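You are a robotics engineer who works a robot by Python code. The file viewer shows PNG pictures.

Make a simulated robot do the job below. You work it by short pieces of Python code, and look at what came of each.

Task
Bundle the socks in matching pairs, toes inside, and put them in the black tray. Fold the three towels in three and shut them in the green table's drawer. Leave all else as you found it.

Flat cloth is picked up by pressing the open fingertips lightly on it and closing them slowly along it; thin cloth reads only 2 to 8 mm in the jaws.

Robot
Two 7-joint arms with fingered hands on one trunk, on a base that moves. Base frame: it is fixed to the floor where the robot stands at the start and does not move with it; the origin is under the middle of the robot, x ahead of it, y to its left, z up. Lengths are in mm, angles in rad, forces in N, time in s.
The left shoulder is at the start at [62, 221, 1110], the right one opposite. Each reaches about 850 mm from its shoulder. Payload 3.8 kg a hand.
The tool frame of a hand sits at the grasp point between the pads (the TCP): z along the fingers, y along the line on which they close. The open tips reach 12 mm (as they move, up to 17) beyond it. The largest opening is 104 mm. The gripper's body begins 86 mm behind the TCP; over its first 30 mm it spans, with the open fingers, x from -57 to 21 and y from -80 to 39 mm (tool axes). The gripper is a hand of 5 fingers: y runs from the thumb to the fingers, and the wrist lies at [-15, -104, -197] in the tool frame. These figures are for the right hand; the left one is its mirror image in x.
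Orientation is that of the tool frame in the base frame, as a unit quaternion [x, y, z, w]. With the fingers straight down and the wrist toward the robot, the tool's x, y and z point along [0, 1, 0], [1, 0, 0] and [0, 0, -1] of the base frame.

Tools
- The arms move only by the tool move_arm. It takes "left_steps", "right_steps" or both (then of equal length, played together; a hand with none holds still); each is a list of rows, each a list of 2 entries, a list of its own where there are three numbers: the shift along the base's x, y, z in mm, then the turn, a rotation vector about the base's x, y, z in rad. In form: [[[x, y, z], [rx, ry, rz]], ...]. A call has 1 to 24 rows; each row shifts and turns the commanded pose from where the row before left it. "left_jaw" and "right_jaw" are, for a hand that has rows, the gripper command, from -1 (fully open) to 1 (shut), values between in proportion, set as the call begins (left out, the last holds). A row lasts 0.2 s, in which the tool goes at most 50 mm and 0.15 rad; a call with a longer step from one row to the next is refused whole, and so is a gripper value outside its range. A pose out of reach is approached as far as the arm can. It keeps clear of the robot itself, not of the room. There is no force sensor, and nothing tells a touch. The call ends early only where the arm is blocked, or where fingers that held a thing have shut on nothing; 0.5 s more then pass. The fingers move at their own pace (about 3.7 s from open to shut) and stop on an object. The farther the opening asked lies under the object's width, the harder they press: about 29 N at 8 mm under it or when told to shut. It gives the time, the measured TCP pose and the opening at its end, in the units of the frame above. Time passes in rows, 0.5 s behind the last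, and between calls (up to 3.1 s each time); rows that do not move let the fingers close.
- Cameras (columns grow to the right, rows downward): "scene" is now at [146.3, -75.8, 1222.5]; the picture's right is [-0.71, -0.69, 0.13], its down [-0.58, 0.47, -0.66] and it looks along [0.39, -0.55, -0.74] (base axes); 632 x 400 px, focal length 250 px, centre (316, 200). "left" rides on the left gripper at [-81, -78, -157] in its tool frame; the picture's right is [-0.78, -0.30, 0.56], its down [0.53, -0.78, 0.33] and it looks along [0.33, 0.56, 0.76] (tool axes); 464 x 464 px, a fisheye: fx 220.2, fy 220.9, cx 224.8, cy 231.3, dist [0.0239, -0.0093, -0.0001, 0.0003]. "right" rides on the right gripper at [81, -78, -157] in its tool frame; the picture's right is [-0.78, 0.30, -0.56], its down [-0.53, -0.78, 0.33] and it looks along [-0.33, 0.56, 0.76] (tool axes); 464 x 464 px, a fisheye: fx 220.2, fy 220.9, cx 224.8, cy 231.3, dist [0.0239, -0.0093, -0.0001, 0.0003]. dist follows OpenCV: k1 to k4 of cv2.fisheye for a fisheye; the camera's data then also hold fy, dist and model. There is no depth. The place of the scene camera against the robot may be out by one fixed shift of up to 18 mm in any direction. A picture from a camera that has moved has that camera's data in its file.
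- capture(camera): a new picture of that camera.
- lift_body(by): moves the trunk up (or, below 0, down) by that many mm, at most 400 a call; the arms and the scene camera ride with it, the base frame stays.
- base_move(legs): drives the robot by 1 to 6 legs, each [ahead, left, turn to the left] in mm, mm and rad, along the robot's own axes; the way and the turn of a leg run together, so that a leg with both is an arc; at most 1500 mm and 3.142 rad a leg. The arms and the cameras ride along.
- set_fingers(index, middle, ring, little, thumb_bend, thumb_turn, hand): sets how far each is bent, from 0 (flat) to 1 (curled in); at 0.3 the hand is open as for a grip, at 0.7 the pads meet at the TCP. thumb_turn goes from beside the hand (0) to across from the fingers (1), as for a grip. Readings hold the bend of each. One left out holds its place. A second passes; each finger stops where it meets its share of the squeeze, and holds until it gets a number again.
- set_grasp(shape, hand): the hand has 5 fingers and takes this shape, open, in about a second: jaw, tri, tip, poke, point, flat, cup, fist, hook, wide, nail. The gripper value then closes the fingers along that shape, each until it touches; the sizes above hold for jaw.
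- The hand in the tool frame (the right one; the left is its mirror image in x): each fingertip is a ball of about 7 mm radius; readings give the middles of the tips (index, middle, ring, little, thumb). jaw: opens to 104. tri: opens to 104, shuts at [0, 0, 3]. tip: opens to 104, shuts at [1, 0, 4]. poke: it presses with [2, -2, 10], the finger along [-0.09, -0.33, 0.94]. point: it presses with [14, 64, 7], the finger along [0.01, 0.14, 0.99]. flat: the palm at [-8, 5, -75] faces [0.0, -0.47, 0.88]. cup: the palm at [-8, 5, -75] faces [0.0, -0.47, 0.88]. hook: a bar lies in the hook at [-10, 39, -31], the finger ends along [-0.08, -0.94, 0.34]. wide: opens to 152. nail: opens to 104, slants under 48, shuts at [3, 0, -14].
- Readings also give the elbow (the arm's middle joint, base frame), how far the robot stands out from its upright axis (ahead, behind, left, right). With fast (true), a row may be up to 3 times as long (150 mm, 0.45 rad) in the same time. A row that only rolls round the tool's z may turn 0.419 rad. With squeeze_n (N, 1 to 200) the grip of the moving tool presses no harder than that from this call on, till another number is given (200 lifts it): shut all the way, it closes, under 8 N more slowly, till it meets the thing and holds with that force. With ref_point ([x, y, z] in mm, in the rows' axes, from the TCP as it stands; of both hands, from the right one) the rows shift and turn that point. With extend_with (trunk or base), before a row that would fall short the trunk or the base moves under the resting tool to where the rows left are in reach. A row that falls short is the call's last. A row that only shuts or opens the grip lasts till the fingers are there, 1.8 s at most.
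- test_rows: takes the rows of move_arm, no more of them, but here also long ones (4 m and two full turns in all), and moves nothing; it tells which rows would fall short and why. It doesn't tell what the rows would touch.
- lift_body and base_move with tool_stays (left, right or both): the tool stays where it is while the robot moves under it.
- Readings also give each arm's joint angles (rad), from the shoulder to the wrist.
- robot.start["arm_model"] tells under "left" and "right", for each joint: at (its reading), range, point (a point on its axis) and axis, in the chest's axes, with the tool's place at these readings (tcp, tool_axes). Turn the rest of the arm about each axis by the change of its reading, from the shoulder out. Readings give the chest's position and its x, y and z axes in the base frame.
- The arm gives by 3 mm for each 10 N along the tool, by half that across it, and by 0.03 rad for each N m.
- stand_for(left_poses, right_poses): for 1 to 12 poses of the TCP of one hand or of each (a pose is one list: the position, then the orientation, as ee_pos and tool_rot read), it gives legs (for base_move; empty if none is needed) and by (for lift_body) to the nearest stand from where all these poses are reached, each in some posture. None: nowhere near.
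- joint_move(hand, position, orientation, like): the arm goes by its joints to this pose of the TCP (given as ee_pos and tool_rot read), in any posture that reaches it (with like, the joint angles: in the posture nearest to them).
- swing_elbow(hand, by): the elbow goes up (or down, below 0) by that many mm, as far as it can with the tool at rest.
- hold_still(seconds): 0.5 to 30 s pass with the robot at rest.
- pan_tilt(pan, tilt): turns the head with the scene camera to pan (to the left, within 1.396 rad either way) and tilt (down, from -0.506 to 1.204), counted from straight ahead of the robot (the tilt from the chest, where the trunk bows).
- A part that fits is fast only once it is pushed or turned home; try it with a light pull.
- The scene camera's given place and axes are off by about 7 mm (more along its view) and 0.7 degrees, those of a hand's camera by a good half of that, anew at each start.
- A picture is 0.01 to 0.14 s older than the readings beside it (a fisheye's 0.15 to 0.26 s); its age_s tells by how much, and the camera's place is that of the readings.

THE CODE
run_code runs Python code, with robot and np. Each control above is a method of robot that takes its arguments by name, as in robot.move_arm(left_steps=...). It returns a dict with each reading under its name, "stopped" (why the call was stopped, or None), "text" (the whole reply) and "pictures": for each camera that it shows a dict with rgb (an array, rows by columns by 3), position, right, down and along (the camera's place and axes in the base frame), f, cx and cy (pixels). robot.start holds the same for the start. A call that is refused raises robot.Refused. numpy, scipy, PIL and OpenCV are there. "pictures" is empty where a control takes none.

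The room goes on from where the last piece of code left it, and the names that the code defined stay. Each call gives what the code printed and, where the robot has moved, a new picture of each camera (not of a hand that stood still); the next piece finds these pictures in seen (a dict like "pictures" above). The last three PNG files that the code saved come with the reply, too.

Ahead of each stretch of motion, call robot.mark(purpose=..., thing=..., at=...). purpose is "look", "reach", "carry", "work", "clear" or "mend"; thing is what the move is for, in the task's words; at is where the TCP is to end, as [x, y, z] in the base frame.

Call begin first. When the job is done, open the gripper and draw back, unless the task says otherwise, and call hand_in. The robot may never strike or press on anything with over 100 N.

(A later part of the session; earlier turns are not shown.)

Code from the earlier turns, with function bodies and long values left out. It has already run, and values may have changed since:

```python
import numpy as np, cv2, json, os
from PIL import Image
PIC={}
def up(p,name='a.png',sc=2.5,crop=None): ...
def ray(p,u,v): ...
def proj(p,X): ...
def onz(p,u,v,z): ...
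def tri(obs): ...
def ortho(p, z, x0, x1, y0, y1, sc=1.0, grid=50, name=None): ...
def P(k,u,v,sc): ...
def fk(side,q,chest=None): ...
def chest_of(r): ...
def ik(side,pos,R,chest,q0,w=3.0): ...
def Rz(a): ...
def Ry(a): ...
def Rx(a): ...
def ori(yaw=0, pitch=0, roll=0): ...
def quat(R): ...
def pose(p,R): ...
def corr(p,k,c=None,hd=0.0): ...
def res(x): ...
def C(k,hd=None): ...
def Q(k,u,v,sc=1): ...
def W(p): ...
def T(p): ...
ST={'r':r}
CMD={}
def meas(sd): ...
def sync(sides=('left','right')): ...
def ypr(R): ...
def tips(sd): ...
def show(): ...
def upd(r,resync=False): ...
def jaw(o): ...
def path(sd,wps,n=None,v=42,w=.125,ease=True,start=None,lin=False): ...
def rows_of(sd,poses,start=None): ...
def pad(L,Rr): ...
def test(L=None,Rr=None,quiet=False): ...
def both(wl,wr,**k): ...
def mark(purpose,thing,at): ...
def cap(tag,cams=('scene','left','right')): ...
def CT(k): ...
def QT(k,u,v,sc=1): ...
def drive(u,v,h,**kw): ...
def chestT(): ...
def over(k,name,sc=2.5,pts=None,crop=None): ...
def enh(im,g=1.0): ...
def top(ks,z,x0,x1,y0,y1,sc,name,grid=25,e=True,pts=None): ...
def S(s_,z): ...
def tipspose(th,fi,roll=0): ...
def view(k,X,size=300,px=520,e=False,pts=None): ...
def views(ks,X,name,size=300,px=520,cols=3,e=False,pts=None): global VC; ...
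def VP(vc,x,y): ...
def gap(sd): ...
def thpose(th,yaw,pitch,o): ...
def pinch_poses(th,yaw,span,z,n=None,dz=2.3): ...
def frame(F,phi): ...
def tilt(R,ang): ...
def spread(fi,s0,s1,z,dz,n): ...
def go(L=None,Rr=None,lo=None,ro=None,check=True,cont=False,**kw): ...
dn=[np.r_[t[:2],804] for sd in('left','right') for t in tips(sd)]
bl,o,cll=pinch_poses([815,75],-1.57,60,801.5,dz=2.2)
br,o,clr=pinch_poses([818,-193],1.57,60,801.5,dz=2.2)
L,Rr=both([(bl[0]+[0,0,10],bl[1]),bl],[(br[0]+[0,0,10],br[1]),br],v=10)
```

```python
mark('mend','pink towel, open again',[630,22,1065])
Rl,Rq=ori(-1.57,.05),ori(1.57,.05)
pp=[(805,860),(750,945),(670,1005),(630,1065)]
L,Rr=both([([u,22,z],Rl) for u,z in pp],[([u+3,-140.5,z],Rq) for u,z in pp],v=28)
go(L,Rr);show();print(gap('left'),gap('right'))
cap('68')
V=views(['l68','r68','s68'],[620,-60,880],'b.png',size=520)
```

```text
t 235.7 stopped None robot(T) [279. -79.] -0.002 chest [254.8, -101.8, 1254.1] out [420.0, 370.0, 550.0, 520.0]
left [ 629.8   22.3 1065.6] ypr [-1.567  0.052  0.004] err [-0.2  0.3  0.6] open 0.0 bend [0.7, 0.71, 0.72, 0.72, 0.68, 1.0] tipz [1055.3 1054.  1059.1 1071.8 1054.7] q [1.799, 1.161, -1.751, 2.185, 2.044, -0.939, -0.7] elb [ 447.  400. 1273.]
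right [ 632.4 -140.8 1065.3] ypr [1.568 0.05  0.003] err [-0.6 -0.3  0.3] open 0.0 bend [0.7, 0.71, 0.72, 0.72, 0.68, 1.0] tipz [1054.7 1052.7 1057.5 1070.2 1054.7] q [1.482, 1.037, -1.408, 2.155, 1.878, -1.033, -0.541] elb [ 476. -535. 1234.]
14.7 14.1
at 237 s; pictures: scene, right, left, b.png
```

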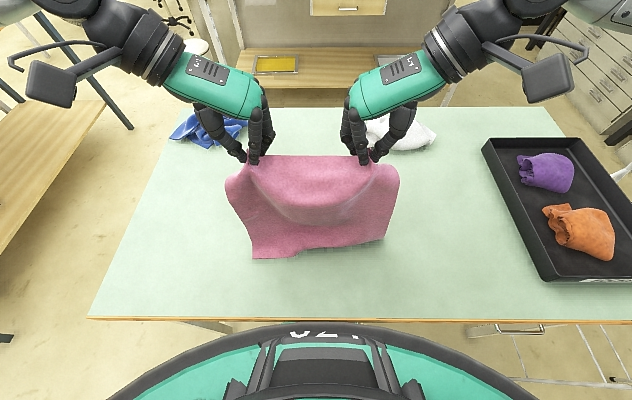

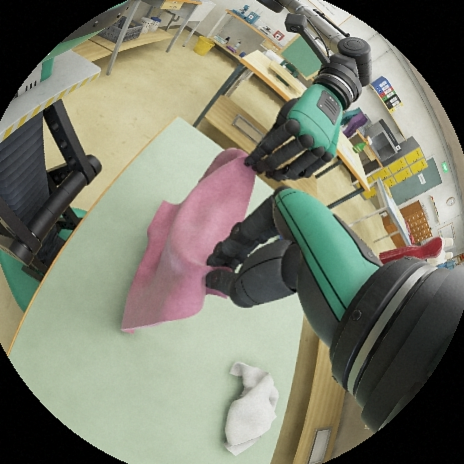

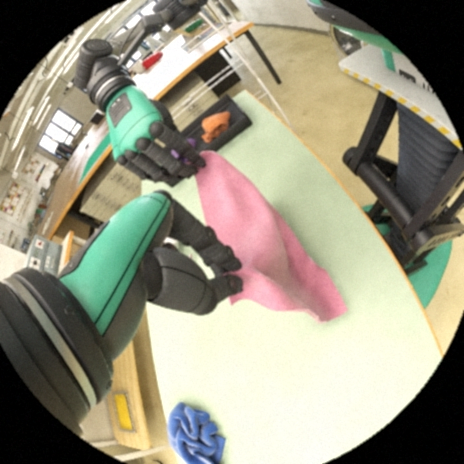

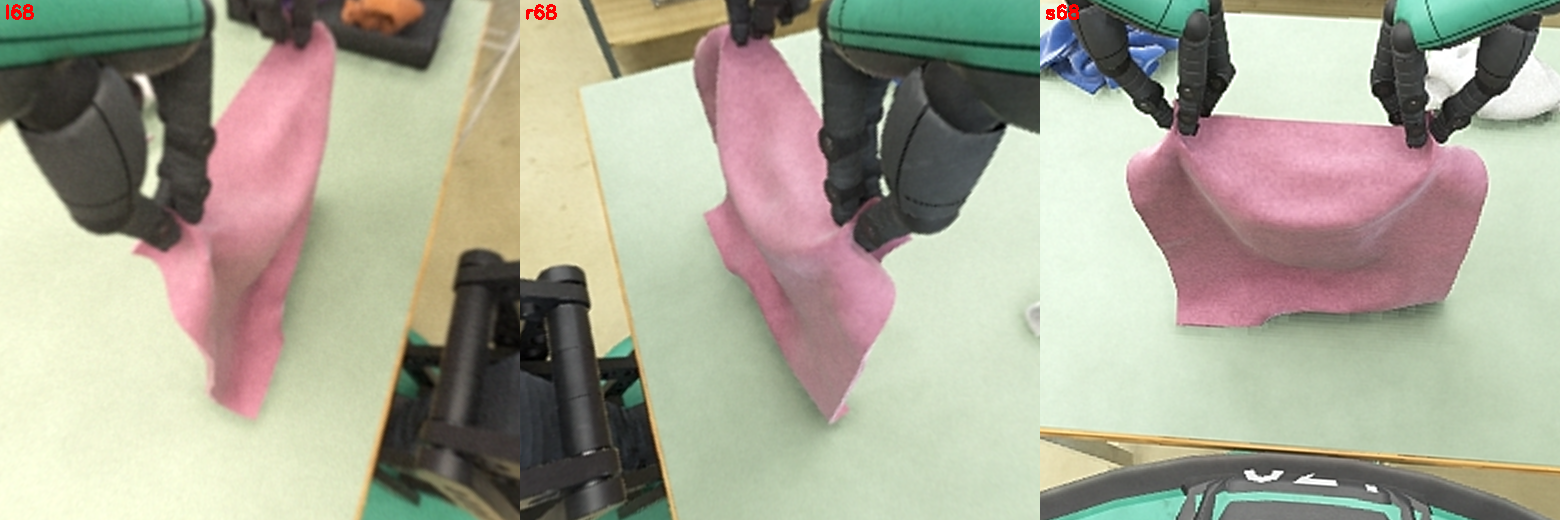

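```python
pp=[(600,1112),(550,1124)]
L,Rr=both([([u,22,z],Rl) for u,z in pp],[([u+3,-140.5,z],Rq) for u,z in pp],v=25)
go(L,Rr);cap('69')
V=views(['l69','r69','s69'],[560,-60,900],'a.png',size=520)
pp=[(590,1098),(660,1045),(735,975),(790,915)]
L,Rr=both([([u,22,z],Rl) for u,z in pp],[([u+3,-140.5,z],Rq) for u,z in pp],v=28)
mark('work','pink towel, lay flat',[790,22,915])
go(L,Rr);show();print(gap('left'),gap('right'))
cap('70')
V=views(['l70','r70','s70'],[690,-60,830],'b.png',size=480)
top(['s70'],804,480,900,-280,150,2.2,'c.png',e=False)
```

```text
t 243.7 stopped None robot(T) [279. -79.] -0.002 chest [255.1, -101.7, 1252.0] out [580.0, 370.0, 460.0, 440.0]
left [790.   22.1 914.8] ypr [-1.569  0.048 -0.002] err [ 0.   0.1 -0.2] open 0.0 bend [0.7, 0.71, 0.72, 0.72, 0.68, 1.0] tipz [904.5 905.2 908.1 920.7 903.9] q [1.473, 0.695, -1.773, 1.356, 2.206, -0.902, -1.225] elb [ 544.  310. 1209.]
right [ 792.3 -140.8  915.4] ypr [1.568 0.048 0.002] err [-0.7 -0.3  0.4] open 0.0 bend [0.7, 0.71, 0.72, 0.72, 0.68, 1.0] tipz [904.8 902.8 907.6 920.3 904.8] q [1.278, 0.618, -1.468, 1.325, 1.936, -1.007, -1.086] elb [ 544. -443. 1168.]
14.1 14.1
at 244 s; pictures: scene, right, left, a.png, b.png, c.png
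```

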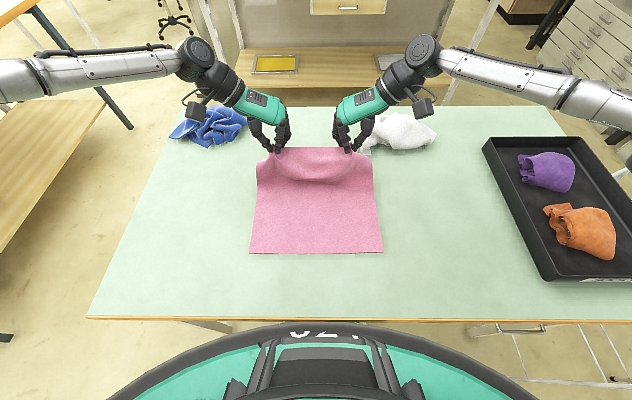

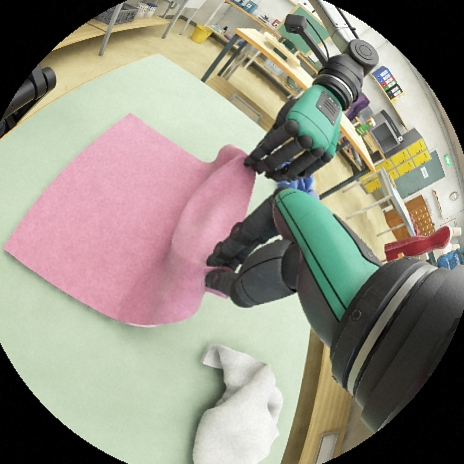

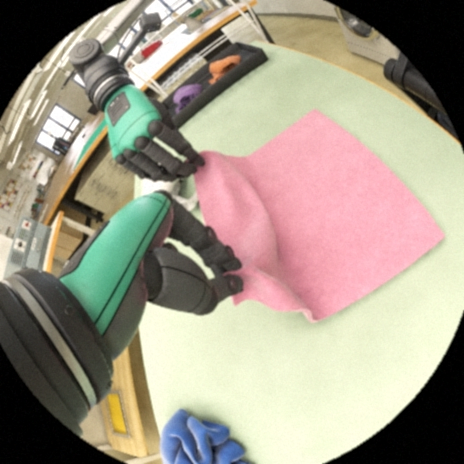

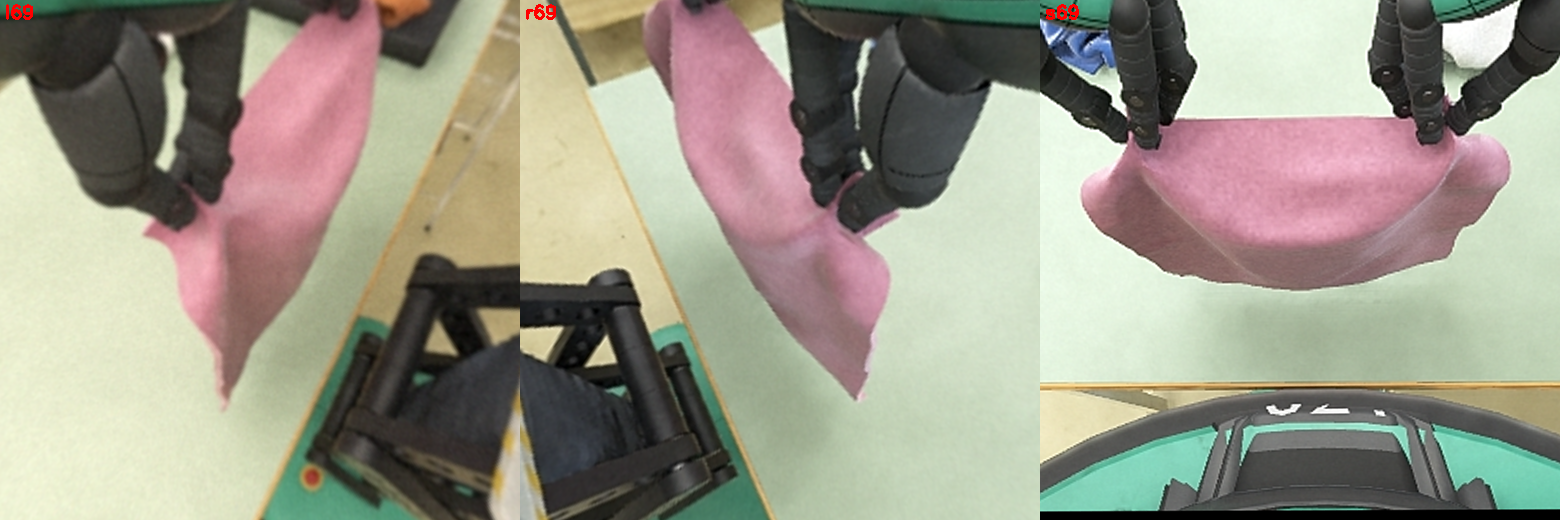

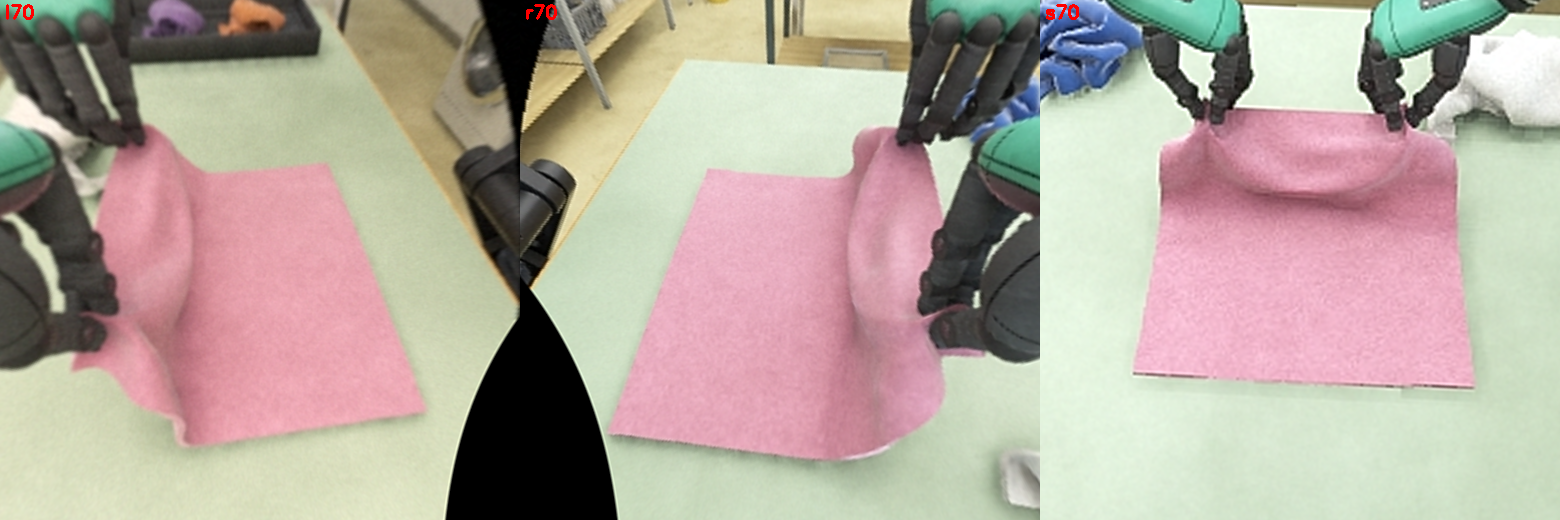

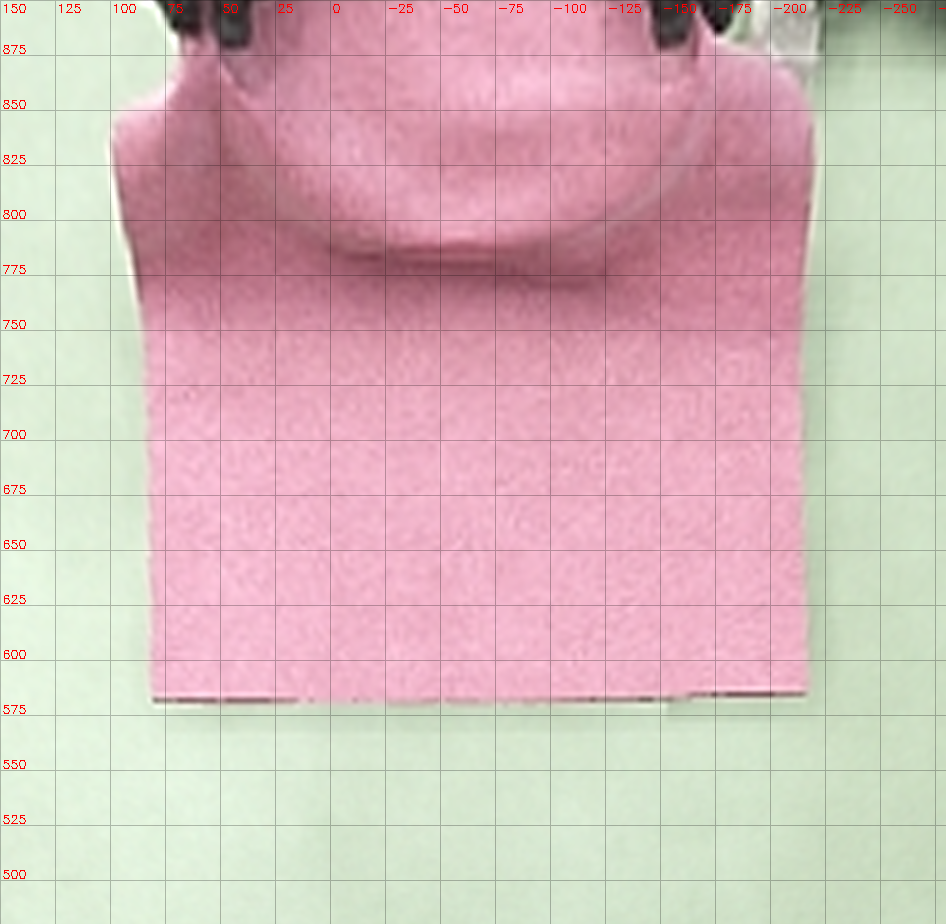

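```python
def rolled(R,ang): return Ry(ang)@R     # ang>0: top of the hand tilts away from the robot
pp=[(760,925,-.35),(727,900,-.65),(716,865,-.8),(717,838,-.8)]
mark('work','pink towel, first fold',[717,13,838])
L,Rr=both([([u,v,z],rolled(Rl,t)) for (u,z,t),v in zip(pp,(19,15,13,13))],[([u+2,v-162,z],rolled(Rq,t)) for (u,z,t),v in zip(pp,(19,15,13,13))],v=16,w=.09)
go(L,Rr);show();print(gap('left'),gap('right'))
cap('71')
V=views(['l71','r71','s71'],[720,-65,820],'b.png',size=420)
top(['s71'],808,540,860,-280,150,2.4,'c.png',e=False)
```

```text
t 246.9 stopped None robot(T) [279. -79.] -0.002 chest [255.1, -101.8, 1252.3] out [470.0, 370.0, 520.0, 510.0]
left [716.6  13.2 838.3] ypr [-1.605  0.035  0.797] err [-0.4  0.2  0.3] open 0.0 bend [0.7, 0.71, 0.72, 0.72, 0.68, 1.0] tipz [824.8 834.  851.  871.  827.9] q [0.82, 1.021, -1.517, 1.977, 0.122, -0.265, -0.124] elb [ 431.  379. 1124.]
right [ 718.3 -148.7  838.8] ypr [ 1.603  0.037 -0.801] err [-0.7  0.3  0.8] open 0.0 bend [0.7, 0.71, 0.72, 0.72, 0.68, 1.0] tipz [824.1 835.6 851.2 871.3 828.3] q [0.707, 0.96, -1.386, 1.967, 0.248, -0.314, -0.309] elb [ 424. -520. 1103.]
15.1 14.3
at 247 s; pictures: scene, right, left, b.png, c.png
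```

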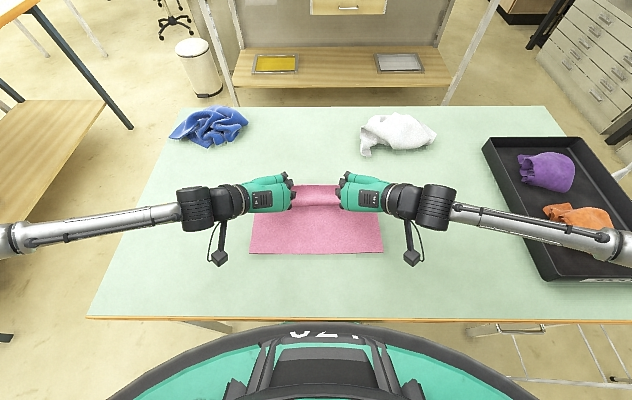

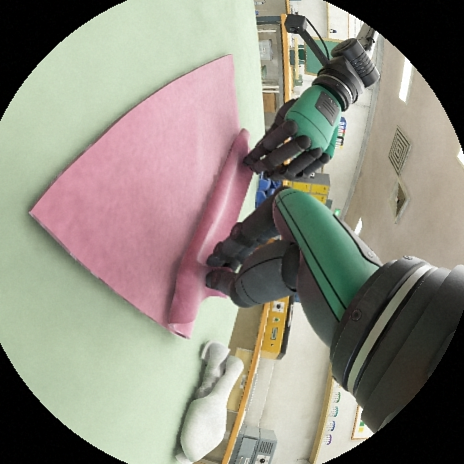

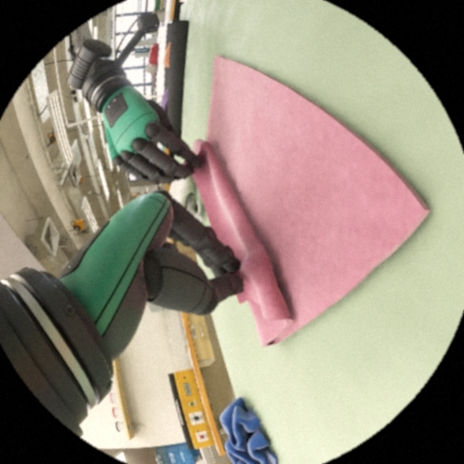

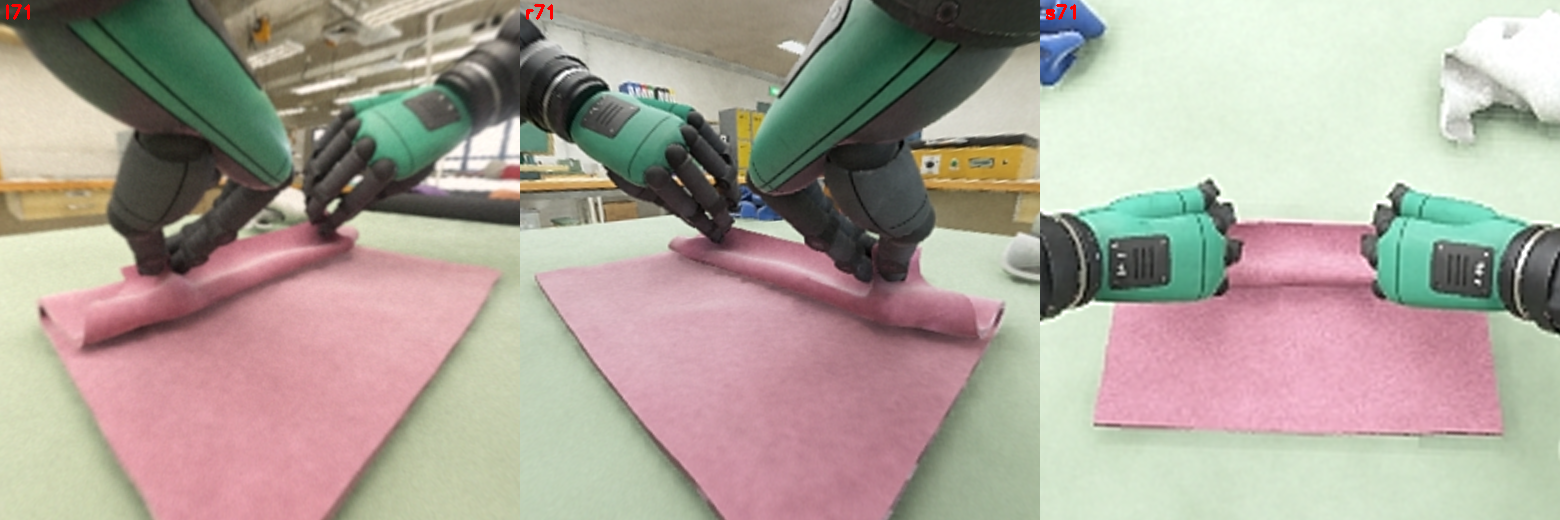

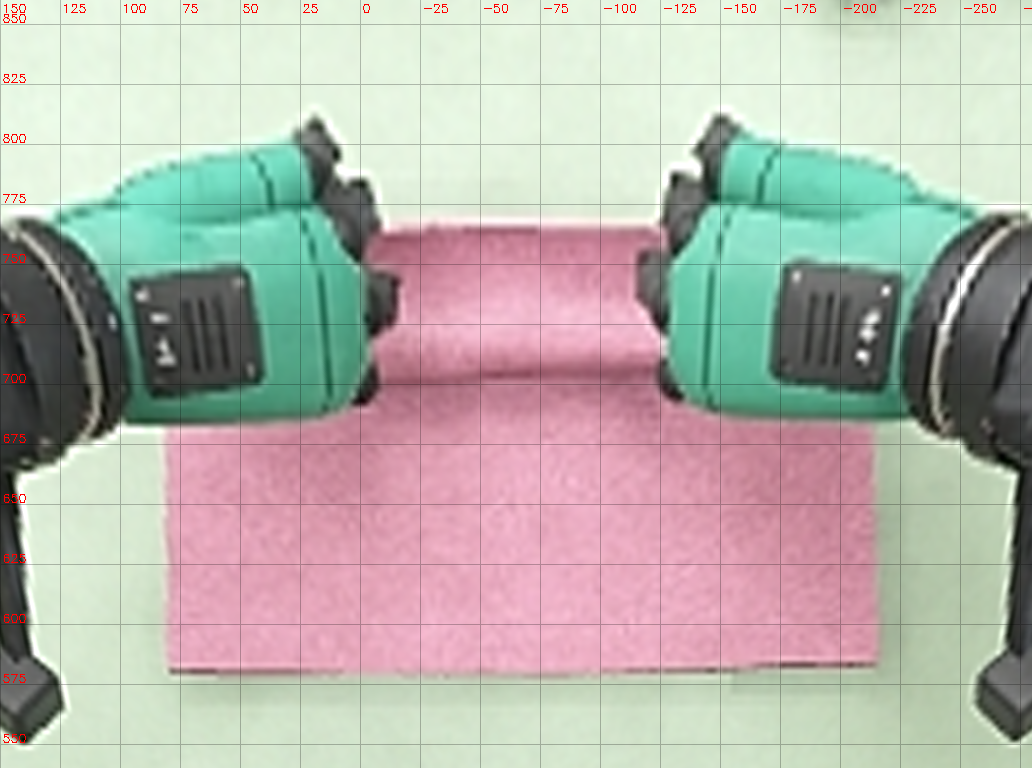

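```python
V=views(['l71','r71'],[740,-65,820],'b.png',size=420,px=780,cols=2,e=True)
def onv(c,u,v,y):
    o_,d=ray(c,u,v);return o_+d*(y-o_[1])/d[1]
a,ca=view('l71',[740,70,820],150,780,True);b,cb=view('r71',[740,-205,820],150,780,True)
Image.fromarray(np.hstack([a,b])).save('a.png');print(CT('l71')['position'],CT('r71')['position'])
```

```text
[553.86817655  94.64152236 886.92331736] [ 549.55918661 -236.29982038  889.19927115]
at 247 s; pictures: b.png, a.png
```

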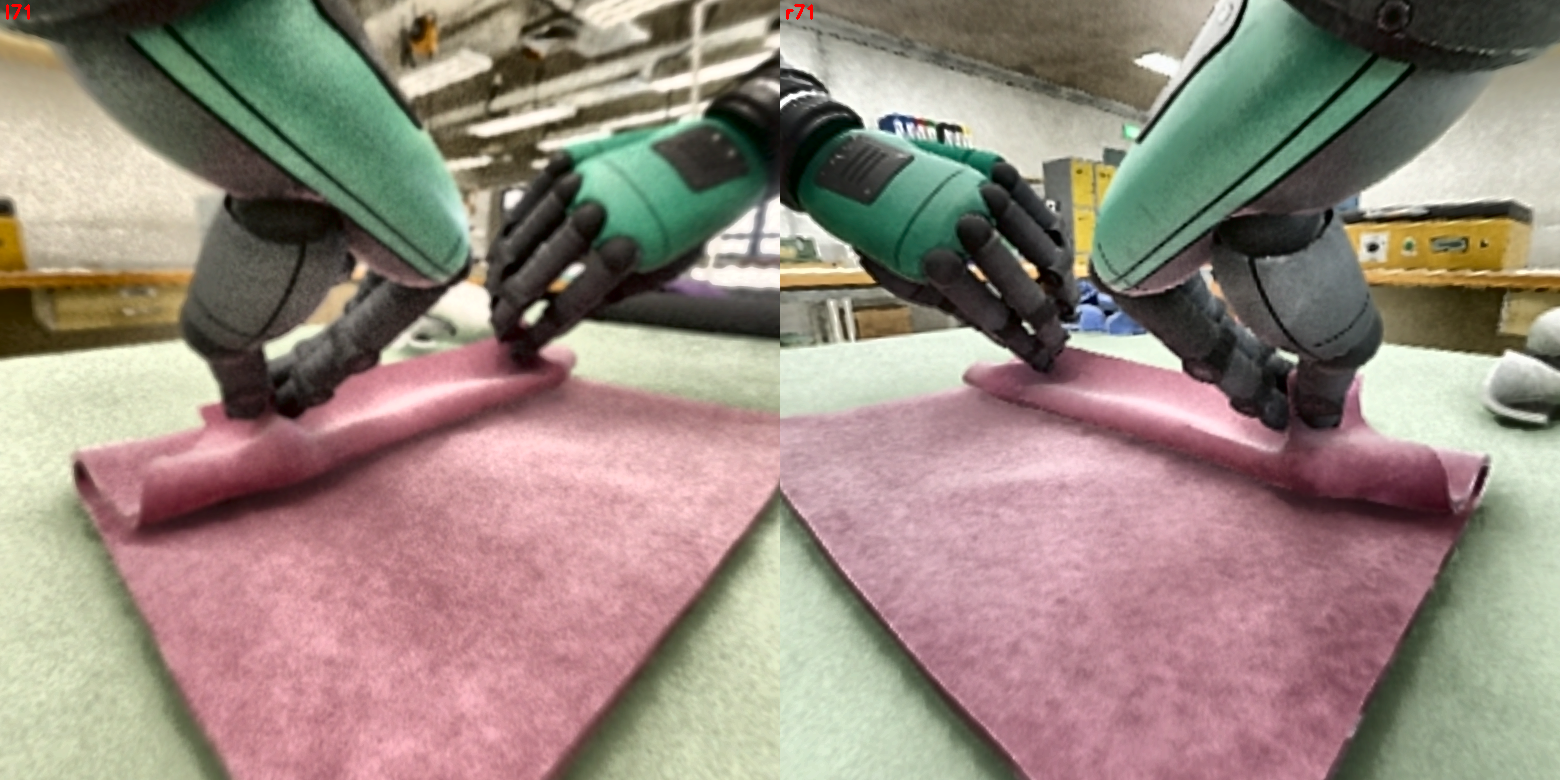

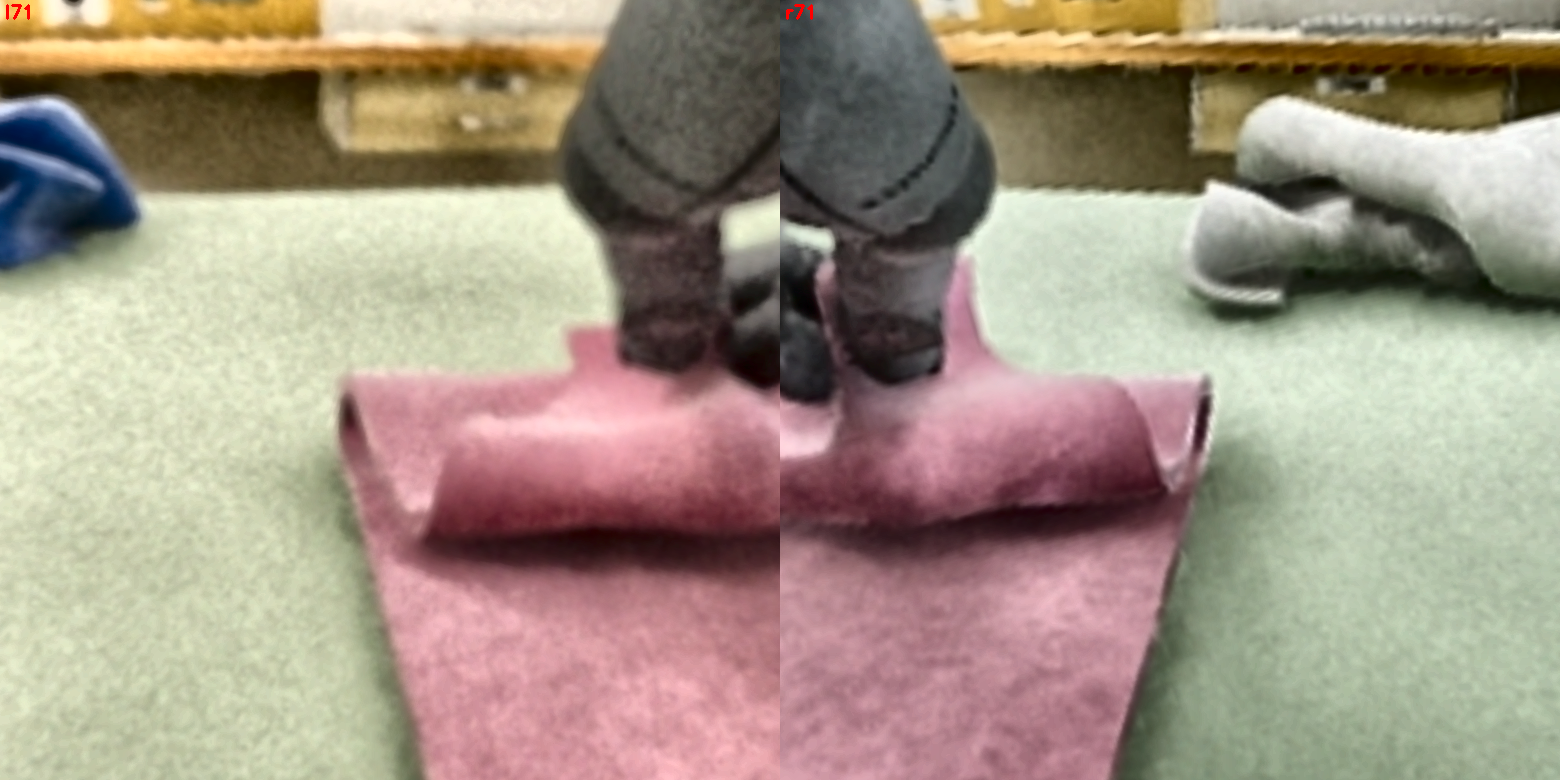

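```python
pp=[(750,872,-.7),(810,868,-.5),(858,845,-.35),(880,826,-.3)]
mark('mend','pink towel, lay flat',[880,13,826])
L,Rr=both([([u,13,z],rolled(Rl,t)) for (u,z,t) in pp],[([u+2,-149,z],rolled(Rq,t)) for (u,z,t) in pp],v=22,w=.09)
go(L,Rr);show()
cap('72',('scene',))
pl,pr=CMD['left'],CMD['right']
L=path('left',[(pl[0]+[0,22,2],None)],n=8,ease=False);Rr=path('right',[(pr[0]+[0,-22,2],None)],n=8,ease=False)
L2=path('left',[(pl[0]+[-5,30,30],rolled(ori(-1.3),-.2)),([866,51,852],ori(0,.03))],start=L[-1],w=.14)
R2=path('right',[(pr[0]+[-5,-30,30],rolled(ori(1.3),-.2)),([868,-187,852],ori(0,.03))],start=Rr[-1],w=.14)
mark('reach','pink towel, far hem',[866,51,852])
go(L+L2,Rr+R2,lo=40,ro=40);show()
cap('73');dn=[np.r_[t[:2],804] for sd in('left','right') for t in tips(sd)]
top(['s72','s73'],804,550,940,-260,130,1.9,'b.png',grid=25,e=False)
top(['l73','r73'],804,720,940,-260,130,1.9,'a.png',grid=20,e=True,pts=dn)
```

```text
t 249.7 stopped None robot(T) [279. -79.] -0.003 chest [255.2, -101.9, 1251.7] out [650.0, 370.0, 360.0, 380.0]
left [880.   12.8 826.8] ypr [-1.582  0.048  0.304] err [-0.  -0.2  0.8] open 0.0 bend [0.7, 0.71, 0.72, 0.72, 0.68, 1.0] tipz [814.7 818.5 828.3 845.  815.4] q [1.593, 0.269, -2.52, 0.918, 0.244, 0.592, 0.965] elb [ 590.  204. 1218.]
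right [ 881.8 -149.4  826.2] ypr [ 1.587  0.049 -0.306] err [-0.2 -0.4  0.2] open 0.0 bend [0.7, 0.71, 0.72, 0.72, 0.68, 1.0] tipz [813.6 817.5 826.8 843.7 815.4] q [1.216, 0.408, -1.599, 0.883, 2.135, -0.726, -1.621] elb [ 560. -386. 1140.]
test: {'left hand would fall short': 'row 18, 19, 20, 21 (row 18: joint 5, 7 at its end (1 is at the shoulder); short by 1.0 mm and 0.052 rad; another posture of the arm reaches the last pose; with extend_with the robot looks for a place from which the rows are in reach)'}
Traceback (most recent call last):
  File "code79", line 12, in <module>
    go(L+L2,Rr+R2,lo=40,ro=40);show()
    ~~^^^^^^^^^^^^^^^^^^^^^^^^
  File "code73", line 5, in go
    test(L,Rr);raise RuntimeError('not reachable')
               ^^^^^^^^^^^^^^^^^^^^^^^^^^^^^^^^^^^
RuntimeError: not reachable
at 250 s; pictures: scene, right, left
```

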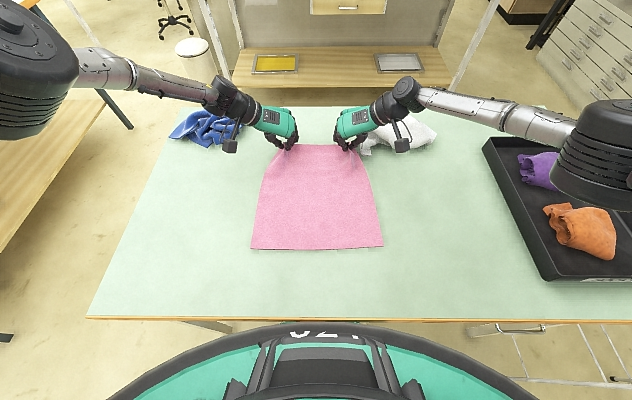

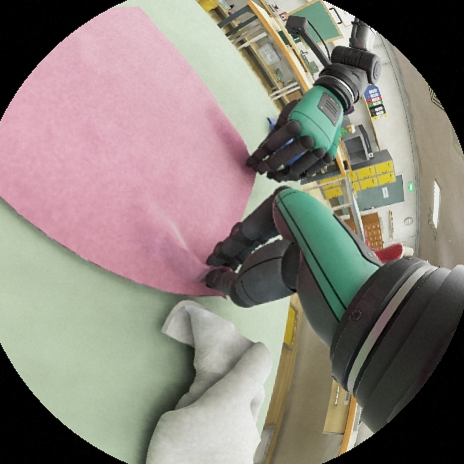

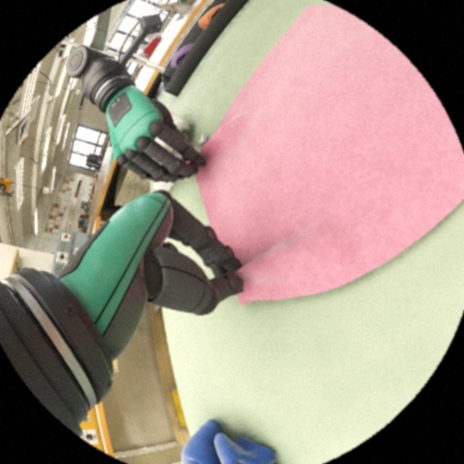

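```python
show()
```

```text
t 249.7 stopped None robot(T) [279. -79.] -0.003 chest [255.2, -101.9, 1251.7] out [650.0, 370.0, 360.0, 380.0]
left [880.   12.8 826.8] ypr [-1.582  0.048  0.304] err [-0.  -0.2  0.8] open 0.0 bend [0.7, 0.71, 0.72, 0.72, 0.68, 1.0] tipz [814.7 818.5 828.3 845.  815.4] q [1.593, 0.269, -2.52, 0.918, 0.244, 0.592, 0.965] elb [ 590.  204. 1218.]
right [ 881.8 -149.4  826.2] ypr [ 1.587  0.049 -0.306] err [-0.2 -0.4  0.2] open 0.0 bend [0.7, 0.71, 0.72, 0.72, 0.68, 1.0] tipz [813.6 817.5 826.8 843.7 815.4] q [1.216, 0.408, -1.599, 0.883, 2.135, -0.726, -1.621] elb [ 560. -386. 1140.]
at 250 s; pictures: none, as the robot has not moved
```

```python
cap('73')
over('s73','a.png',sc=2)
top(['s73'],803,500,1100,-500,420,1.2,'b.png',grid=50,e=False)
```

```text
at 250 s; pictures: a.png, b.png
```

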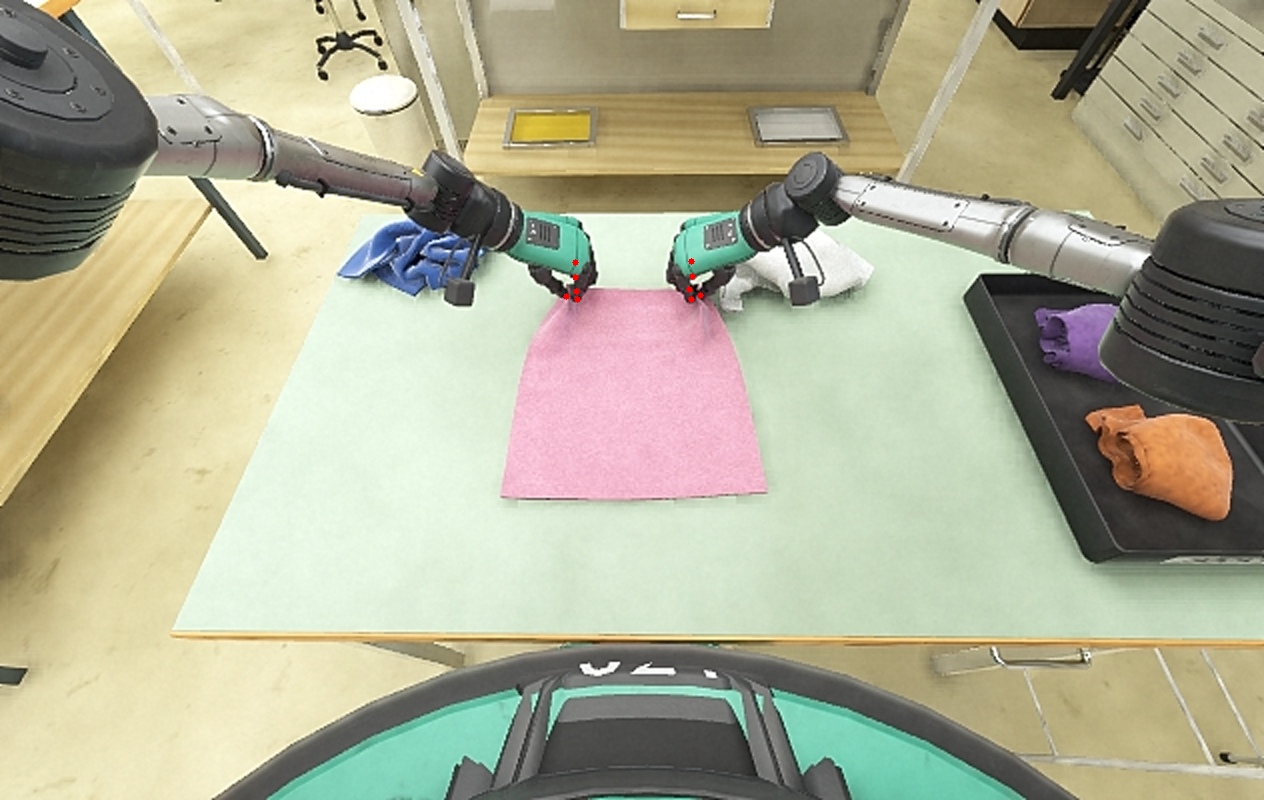

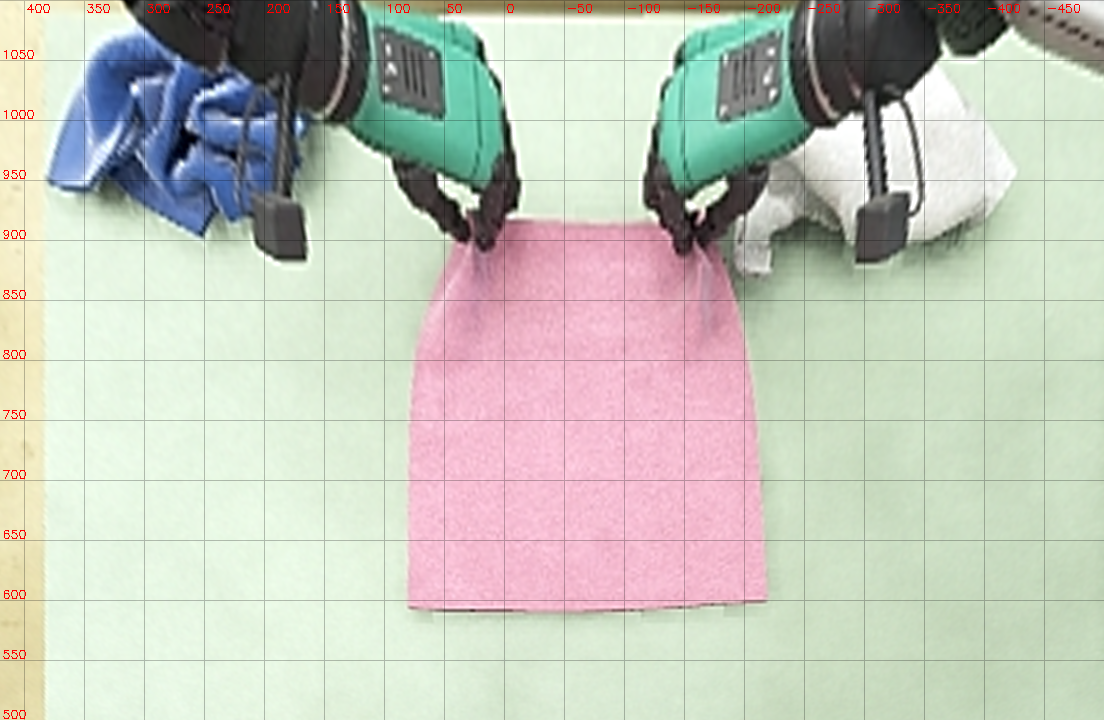

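```python
ch=chestT()
def trace(sd,poses,q=None,pr=True):
    q=np.array(ST['r'][sd+'_joint angles']) if q is None else q
    out=[]
    for p,R in poses:
        q,e=ik(sd,p,R,ch,q);out.append(q)
        if pr: print(p.round(0),ypr(R).round(2),q.round(2),round(e,1))
    return q
ps=path('left',[((880,35,828),None),((875,45,850),None),((866,51,852),ori(0,0,0))])
trace('left',ps)
print()
ps=path('right',[((882,-171,828),None),((875,-181,850),None),((866,-187,852),ori(0,0,0))])
trace('right',ps)
for sd,v in(('left',51),('right',-187)):
    for q0 in([1.4,0.7,-2.0,1.5,0.45,-1.0,1.7],[1.4,0.7,-2.0,1.5,-2.6,1.0,-1.4],[1.4,0.7,-2.0,1.5,2.6,1.0,-1.4]):
        q,e=ik(sd,np.array([866,v,852.]),ori(0,0,0),ch,np.array(q0));print(sd,q.round(2),round(e,1))
```

```text
[880.  33. 828.] [-1.58  0.05  0.3 ] [ 1.59  0.3  -2.52  0.91  0.24  0.62  0.95] 0.0
[875.  45. 850.] [-1.57  0.05  0.3 ] [ 1.68  0.36 -2.54  1.04  0.23  0.6   0.96] 0.0
[873.  46. 850.] [-1.45  0.06  0.28] [ 1.71  0.38 -2.55  1.11  0.27  0.5   1.02] 0.0
[872.  47. 851.] [-1.33  0.07  0.25] [ 1.73  0.4  -2.55  1.18  0.31  0.4   1.07] 0.0
[871.  48. 851.] [-1.22  0.08  0.23] [ 1.75  0.42 -2.56  1.24  0.35  0.3   1.13] 0.0
[870.  49. 851.] [-1.1   0.09  0.21] [ 1.76  0.43 -2.56  1.29  0.4   0.2   1.18] 0.0
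[869.  49. 851.] [-0.98  0.09  0.18] [ 1.78  0.43 -2.55  1.33  0.45  0.11  1.24] 0.0
[868.  50. 852.] [-0.86  0.09  0.15] [ 1.78  0.44 -2.55  1.37  0.5   0.01  1.29] 0.0
[867.  50. 852.] [-0.74  0.08  0.13] [ 1.79  0.44 -2.54  1.4   0.55 -0.08  1.34] 0.0
[867.  50. 852.] [-0.62  0.08  0.11] [ 1.79  0.43 -2.53  1.43  0.6  -0.17  1.39] 0.0
[867.  51. 852.] [-0.5   0.07  0.08] [ 1.79  0.43 -2.51  1.44  0.66 -0.25  1.44] 0.0
[866.  51. 852.] [-0.39  0.06  0.06] [ 1.79  0.42 -2.5   1.45  0.71 -0.33  1.49] 0.0
[866.  51. 852.] [-0.27  0.04  0.04] [ 1.79  0.41 -2.48  1.46  0.77 -0.41  1.54] 0.0
[866.  51. 852.] [-0.15  0.03  0.02] [ 1.78  0.39 -2.47  1.45  0.83 -0.49  1.6 ] 0.0
[866.  51. 852.] [-0.06  0.01  0.01] [ 1.78  0.38 -2.45  1.45  0.88 -0.55  1.63] 0.0
[866.  51. 852.] [-0. -0.  0.] [ 1.77  0.37 -2.44  1.44  0.92 -0.58  1.66] 0.0

[ 882. -169.  828.] [ 1.58  0.05 -0.3 ] [ 1.21  0.44 -1.59  0.89  2.15 -0.75 -1.65] 0.0
[ 875. -181.  850.] [ 1.57  0.05 -0.3 ] [ 1.26  0.54 -1.61  1.03  2.12 -0.74 -1.57] 0.0
[ 873. -182.  850.] [ 1.45  0.06 -0.28] [ 1.28  0.57 -1.66  1.1   2.09 -0.64 -1.4 ] 0.0
[ 872. -183.  851.] [ 1.34  0.07 -0.25] [ 1.31  0.6  -1.72  1.17  2.04 -0.54 -1.22] 0.0
[ 871. -184.  851.] [ 1.22  0.08 -0.23] [ 1.36  0.62 -1.81  1.23  1.98 -0.44 -1.  ] 0.1
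[ 870. -185.  851.] [ 1.1   0.09 -0.21] [ 1.43  0.61 -1.93  1.28  1.89 -0.35 -0.74] 0.1
[ 869. -185.  851.] [ 0.98  0.09 -0.18] [ 1.53  0.59 -2.1   1.32  1.76 -0.25 -0.4 ] 0.2
[ 868. -186.  852.] [ 0.86  0.09 -0.15] [ 1.53  0.6  -2.08  1.36  1.39 -0.27  0.06] 0.3
[ 867. -186.  852.] [ 0.74  0.08 -0.13] [ 1.47  0.62 -1.99  1.39  1.11 -0.36  0.37] 0.1
[ 867. -186.  852.] [ 0.62  0.08 -0.11] [ 1.43  0.63 -1.92  1.41  0.95 -0.45  0.58] 0.1
[ 867. -187.  852.] [ 0.5   0.07 -0.08] [ 1.4   0.63 -1.87  1.43  0.85 -0.54  0.75] 0.0
[ 866. -187.  852.] [ 0.39  0.06 -0.06] [ 1.38  0.62 -1.83  1.44  0.78 -0.63  0.89] 0.0
[ 866. -187.  852.] [ 0.27  0.04 -0.04] [ 1.36  0.6  -1.8   1.44  0.74 -0.71  1.02] 0.0
[ 866. -187.  852.] [ 0.15  0.03 -0.02] [ 1.35  0.59 -1.78  1.44  0.72 -0.79  1.13] 0.0
[ 866. -187.  852.] [ 0.06  0.01 -0.01] [ 1.34  0.57 -1.77  1.43  0.71 -0.86  1.21] 0.0
[ 866. -187.  852.] [ 0. -0.  0.] [ 1.34  0.56 -1.76  1.42  0.71 -0.9   1.26] 0.0
left [ 1.47  0.57 -1.94  1.44  0.77 -0.81  1.35] 0.1
left [ 1.48  0.57 -1.97  1.44 -2.36  0.8  -1.78] 0.1
left [ 1.73  0.47 -2.57  1.38  2.86  0.17 -0.37] 73.4
right [ 1.46  0.53 -1.93  1.42  0.77 -0.83  1.36] 0.1
right [ 1.47  0.52 -1.96  1.42 -2.36  0.82 -1.77] 0.1
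right [ 1.73  0.43 -2.57  1.36  2.86  0.16 -0.34] 75.6
at 250 s; pictures: none, as the robot has not moved
```

```python
def tq(L=None,Rr=None):
    L,Rr=pad(L,Rr);kw={}
    for sd,ps in(('left',L),('right',Rr)):
        if ps:
            idx=np.unique(np.round(np.linspace(0,len(ps)-1,min(24,len(ps)))).astype(int))
            kw[sd+'_steps']=rows_of(sd,[ps[i] for i in idx])
    return robot.test_rows(**kw)
for pm in(-0.3,-0.15,0,0.1,0.2,0.35):
  for rm in(0.3,0.15,0):
    ps=path('left',[((880,35,828),None),((875,45,850),None),((868,50,855),ori(-0.85,pm,rm)),((866,51,852),ori(0,0,0))])
    t=tq(ps);print(pm,rm,t['text'][:150].replace('\n',' '))
print(t)
```

```text
-0.3 0.3 left hand would fall short: row 13, 14, 15, 16 (row 13: joint 5, 7 at its end (1 is at the shoulder); short by 1.0 mm and 0.122 rad; another posture o
-0.3 0.15 left hand would fall short: row 13, 14, 15, 16, 17 (row 13: joint 5, 7 at its end (1 is at the shoulder); short by 1.0 mm and 0.052 rad; another postu
-0.3 0 left hand would fall short: row 14, 15, 16, 17 (row 14: joint 5, 7 at its end (1 is at the shoulder); short by 1.0 mm and 0.122 rad; another posture o
-0.15 0.3 left hand would fall short: row 13, 14, 15, 16 (row 13: joint 5, 7 at its end (1 is at the shoulder); short by 1.0 mm and 0.122 rad; another posture o
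-0.15 0.15 left hand would fall short: row 13, 14, 15, 16 (row 13: joint 5, 7 at its end (1 is at the shoulder); short by 2.0 mm and 0.14 rad; another posture of
-0.15 0 left hand would fall short: row 14, 15, 16, 17 (row 14: joint 5, 7 at its end (1 is at the shoulder); short by 1.0 mm and 0.105 rad; another posture o
0 0.3 left hand would fall short: row 12, 13, 14, 15 (row 12: joint 5, 7 at its end (1 is at the shoulder); short by 2.0 mm and 0.07 rad; another posture of
0 0.15 left hand would fall short: row 13, 14, 15, 16 (row 13: joint 5, 7 at its end (1 is at the shoulder); short by 1.0 mm and 0.122 rad; another posture o
0 0 left hand would fall short: row 13, 14, 15, 16 (row 13: joint 5, 7 at its end (1 is at the shoulder); short by 1.0 mm and 0.07 rad; another posture of
0.1 0.3 every row is in reach left fingertips at the last pose, as now bent (base frame): [[869.0, -41.0, 849.0], [869.0, -28.0, 850.0], [870.0, -7.0, 853.0],
0.1 0.15 every row is in reach left fingertips at the last pose, as now bent (base frame): [[869.0, -41.0, 849.0], [868.0, -28.0, 850.0], [869.0, -7.0, 853.0],
0.1 0 left hand would fall short: row 13, 14, 15, 16 (row 13: joint 5, 7 at its end (1 is at the shoulder); short by 1.0 mm and 0.052 rad; another posture o
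0.2 0.3 every row is in reach left fingertips at the last pose, as now bent (base frame): [[869.0, -41.0, 849.0], [869.0, -28.0, 850.0], [870.0, -7.0, 853.0],
0.2 0.15 every row is in reach left fingertips at the last pose, as now bent (base frame): [[869.0, -41.0, 849.0], [869.0, -28.0, 850.0], [870.0, -7.0, 853.0],
0.2 0 every row is in reach left fingertips at the last pose, as now bent (base frame): [[869.0, -41.0, 849.0], [869.0, -28.0, 850.0], [870.0, -7.0, 853.0],
0.35 0.3 every row is in reach left fingertips at the last pose, as now bent (base frame): [[869.0, -41.0, 849.0], [868.0, -28.0, 850.0], [870.0, -7.0, 853.0],
0.35 0.15 every row is in reach left fingertips at the last pose, as now bent (base frame): [[869.0, -41.0, 849.0], [869.0, -28.0, 850.0], [870.0, -7.0, 853.0],
0.35 0 every row is in reach left fingertips at the last pose, as now bent (base frame): [[869.0, -41.0, 849.0], [868.0, -28.0, 850.0], [870.0, -7.0, 853.0],
{'stopped': None, 'text': 'every row is in reach\nleft fingertips at the last pose, as now bent (base frame): [[869.0, -41.0, 849.0], [868.0, -28.0, 850.0], [870.0, -7.0, 853.0], [873.0, 8.0, 866.0], [854.0, -35.0, 849.0]]', 'every row is in reach': '', 'left fingertips at the last pose, as now bent (base frame)': [[869.0, -41.0, 849.0], [868.0, -28.0, 850.0], [870.0, -7.0, 853.0], [873.0, 8.0, 866.0], [854.0, -35.0, 849.0]], 'pictures': {}}
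at 250 s; pictures: scene
```

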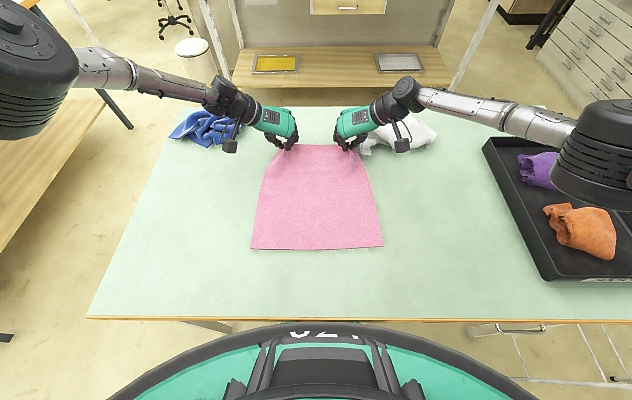

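```python
print([k for k in PIC if k[0]=='s'][-24:])
ks=[k for k in PIC if k[0]=='s'][-17:-1]
ims=[]
for k in ks:
    im=cv2.resize(np.ascontiguousarray(PIC[k]['rgb'][60:330,170:470]),None,fx=1.3,fy=1.3,interpolation=cv2.INTER_CUBIC)
    cv2.putText(im,k,(5,20),0,.7,(255,0,0),2);ims.append(im)
Image.fromarray(np.vstack([np.hstack(ims[i:i+4]) for i in range(0,16,4)])).save('a.png')
```

```text
['s40', 's41', 's42', 's43', 's46', 's47', 's48', 's51', 's53', 's54', 's58', 's59', 's60', 's61', 's63', 's64', 's65', 's67', 's68', 's69', 's70', 's71', 's72', 's73']
at 250 s; pictures: a.png
```

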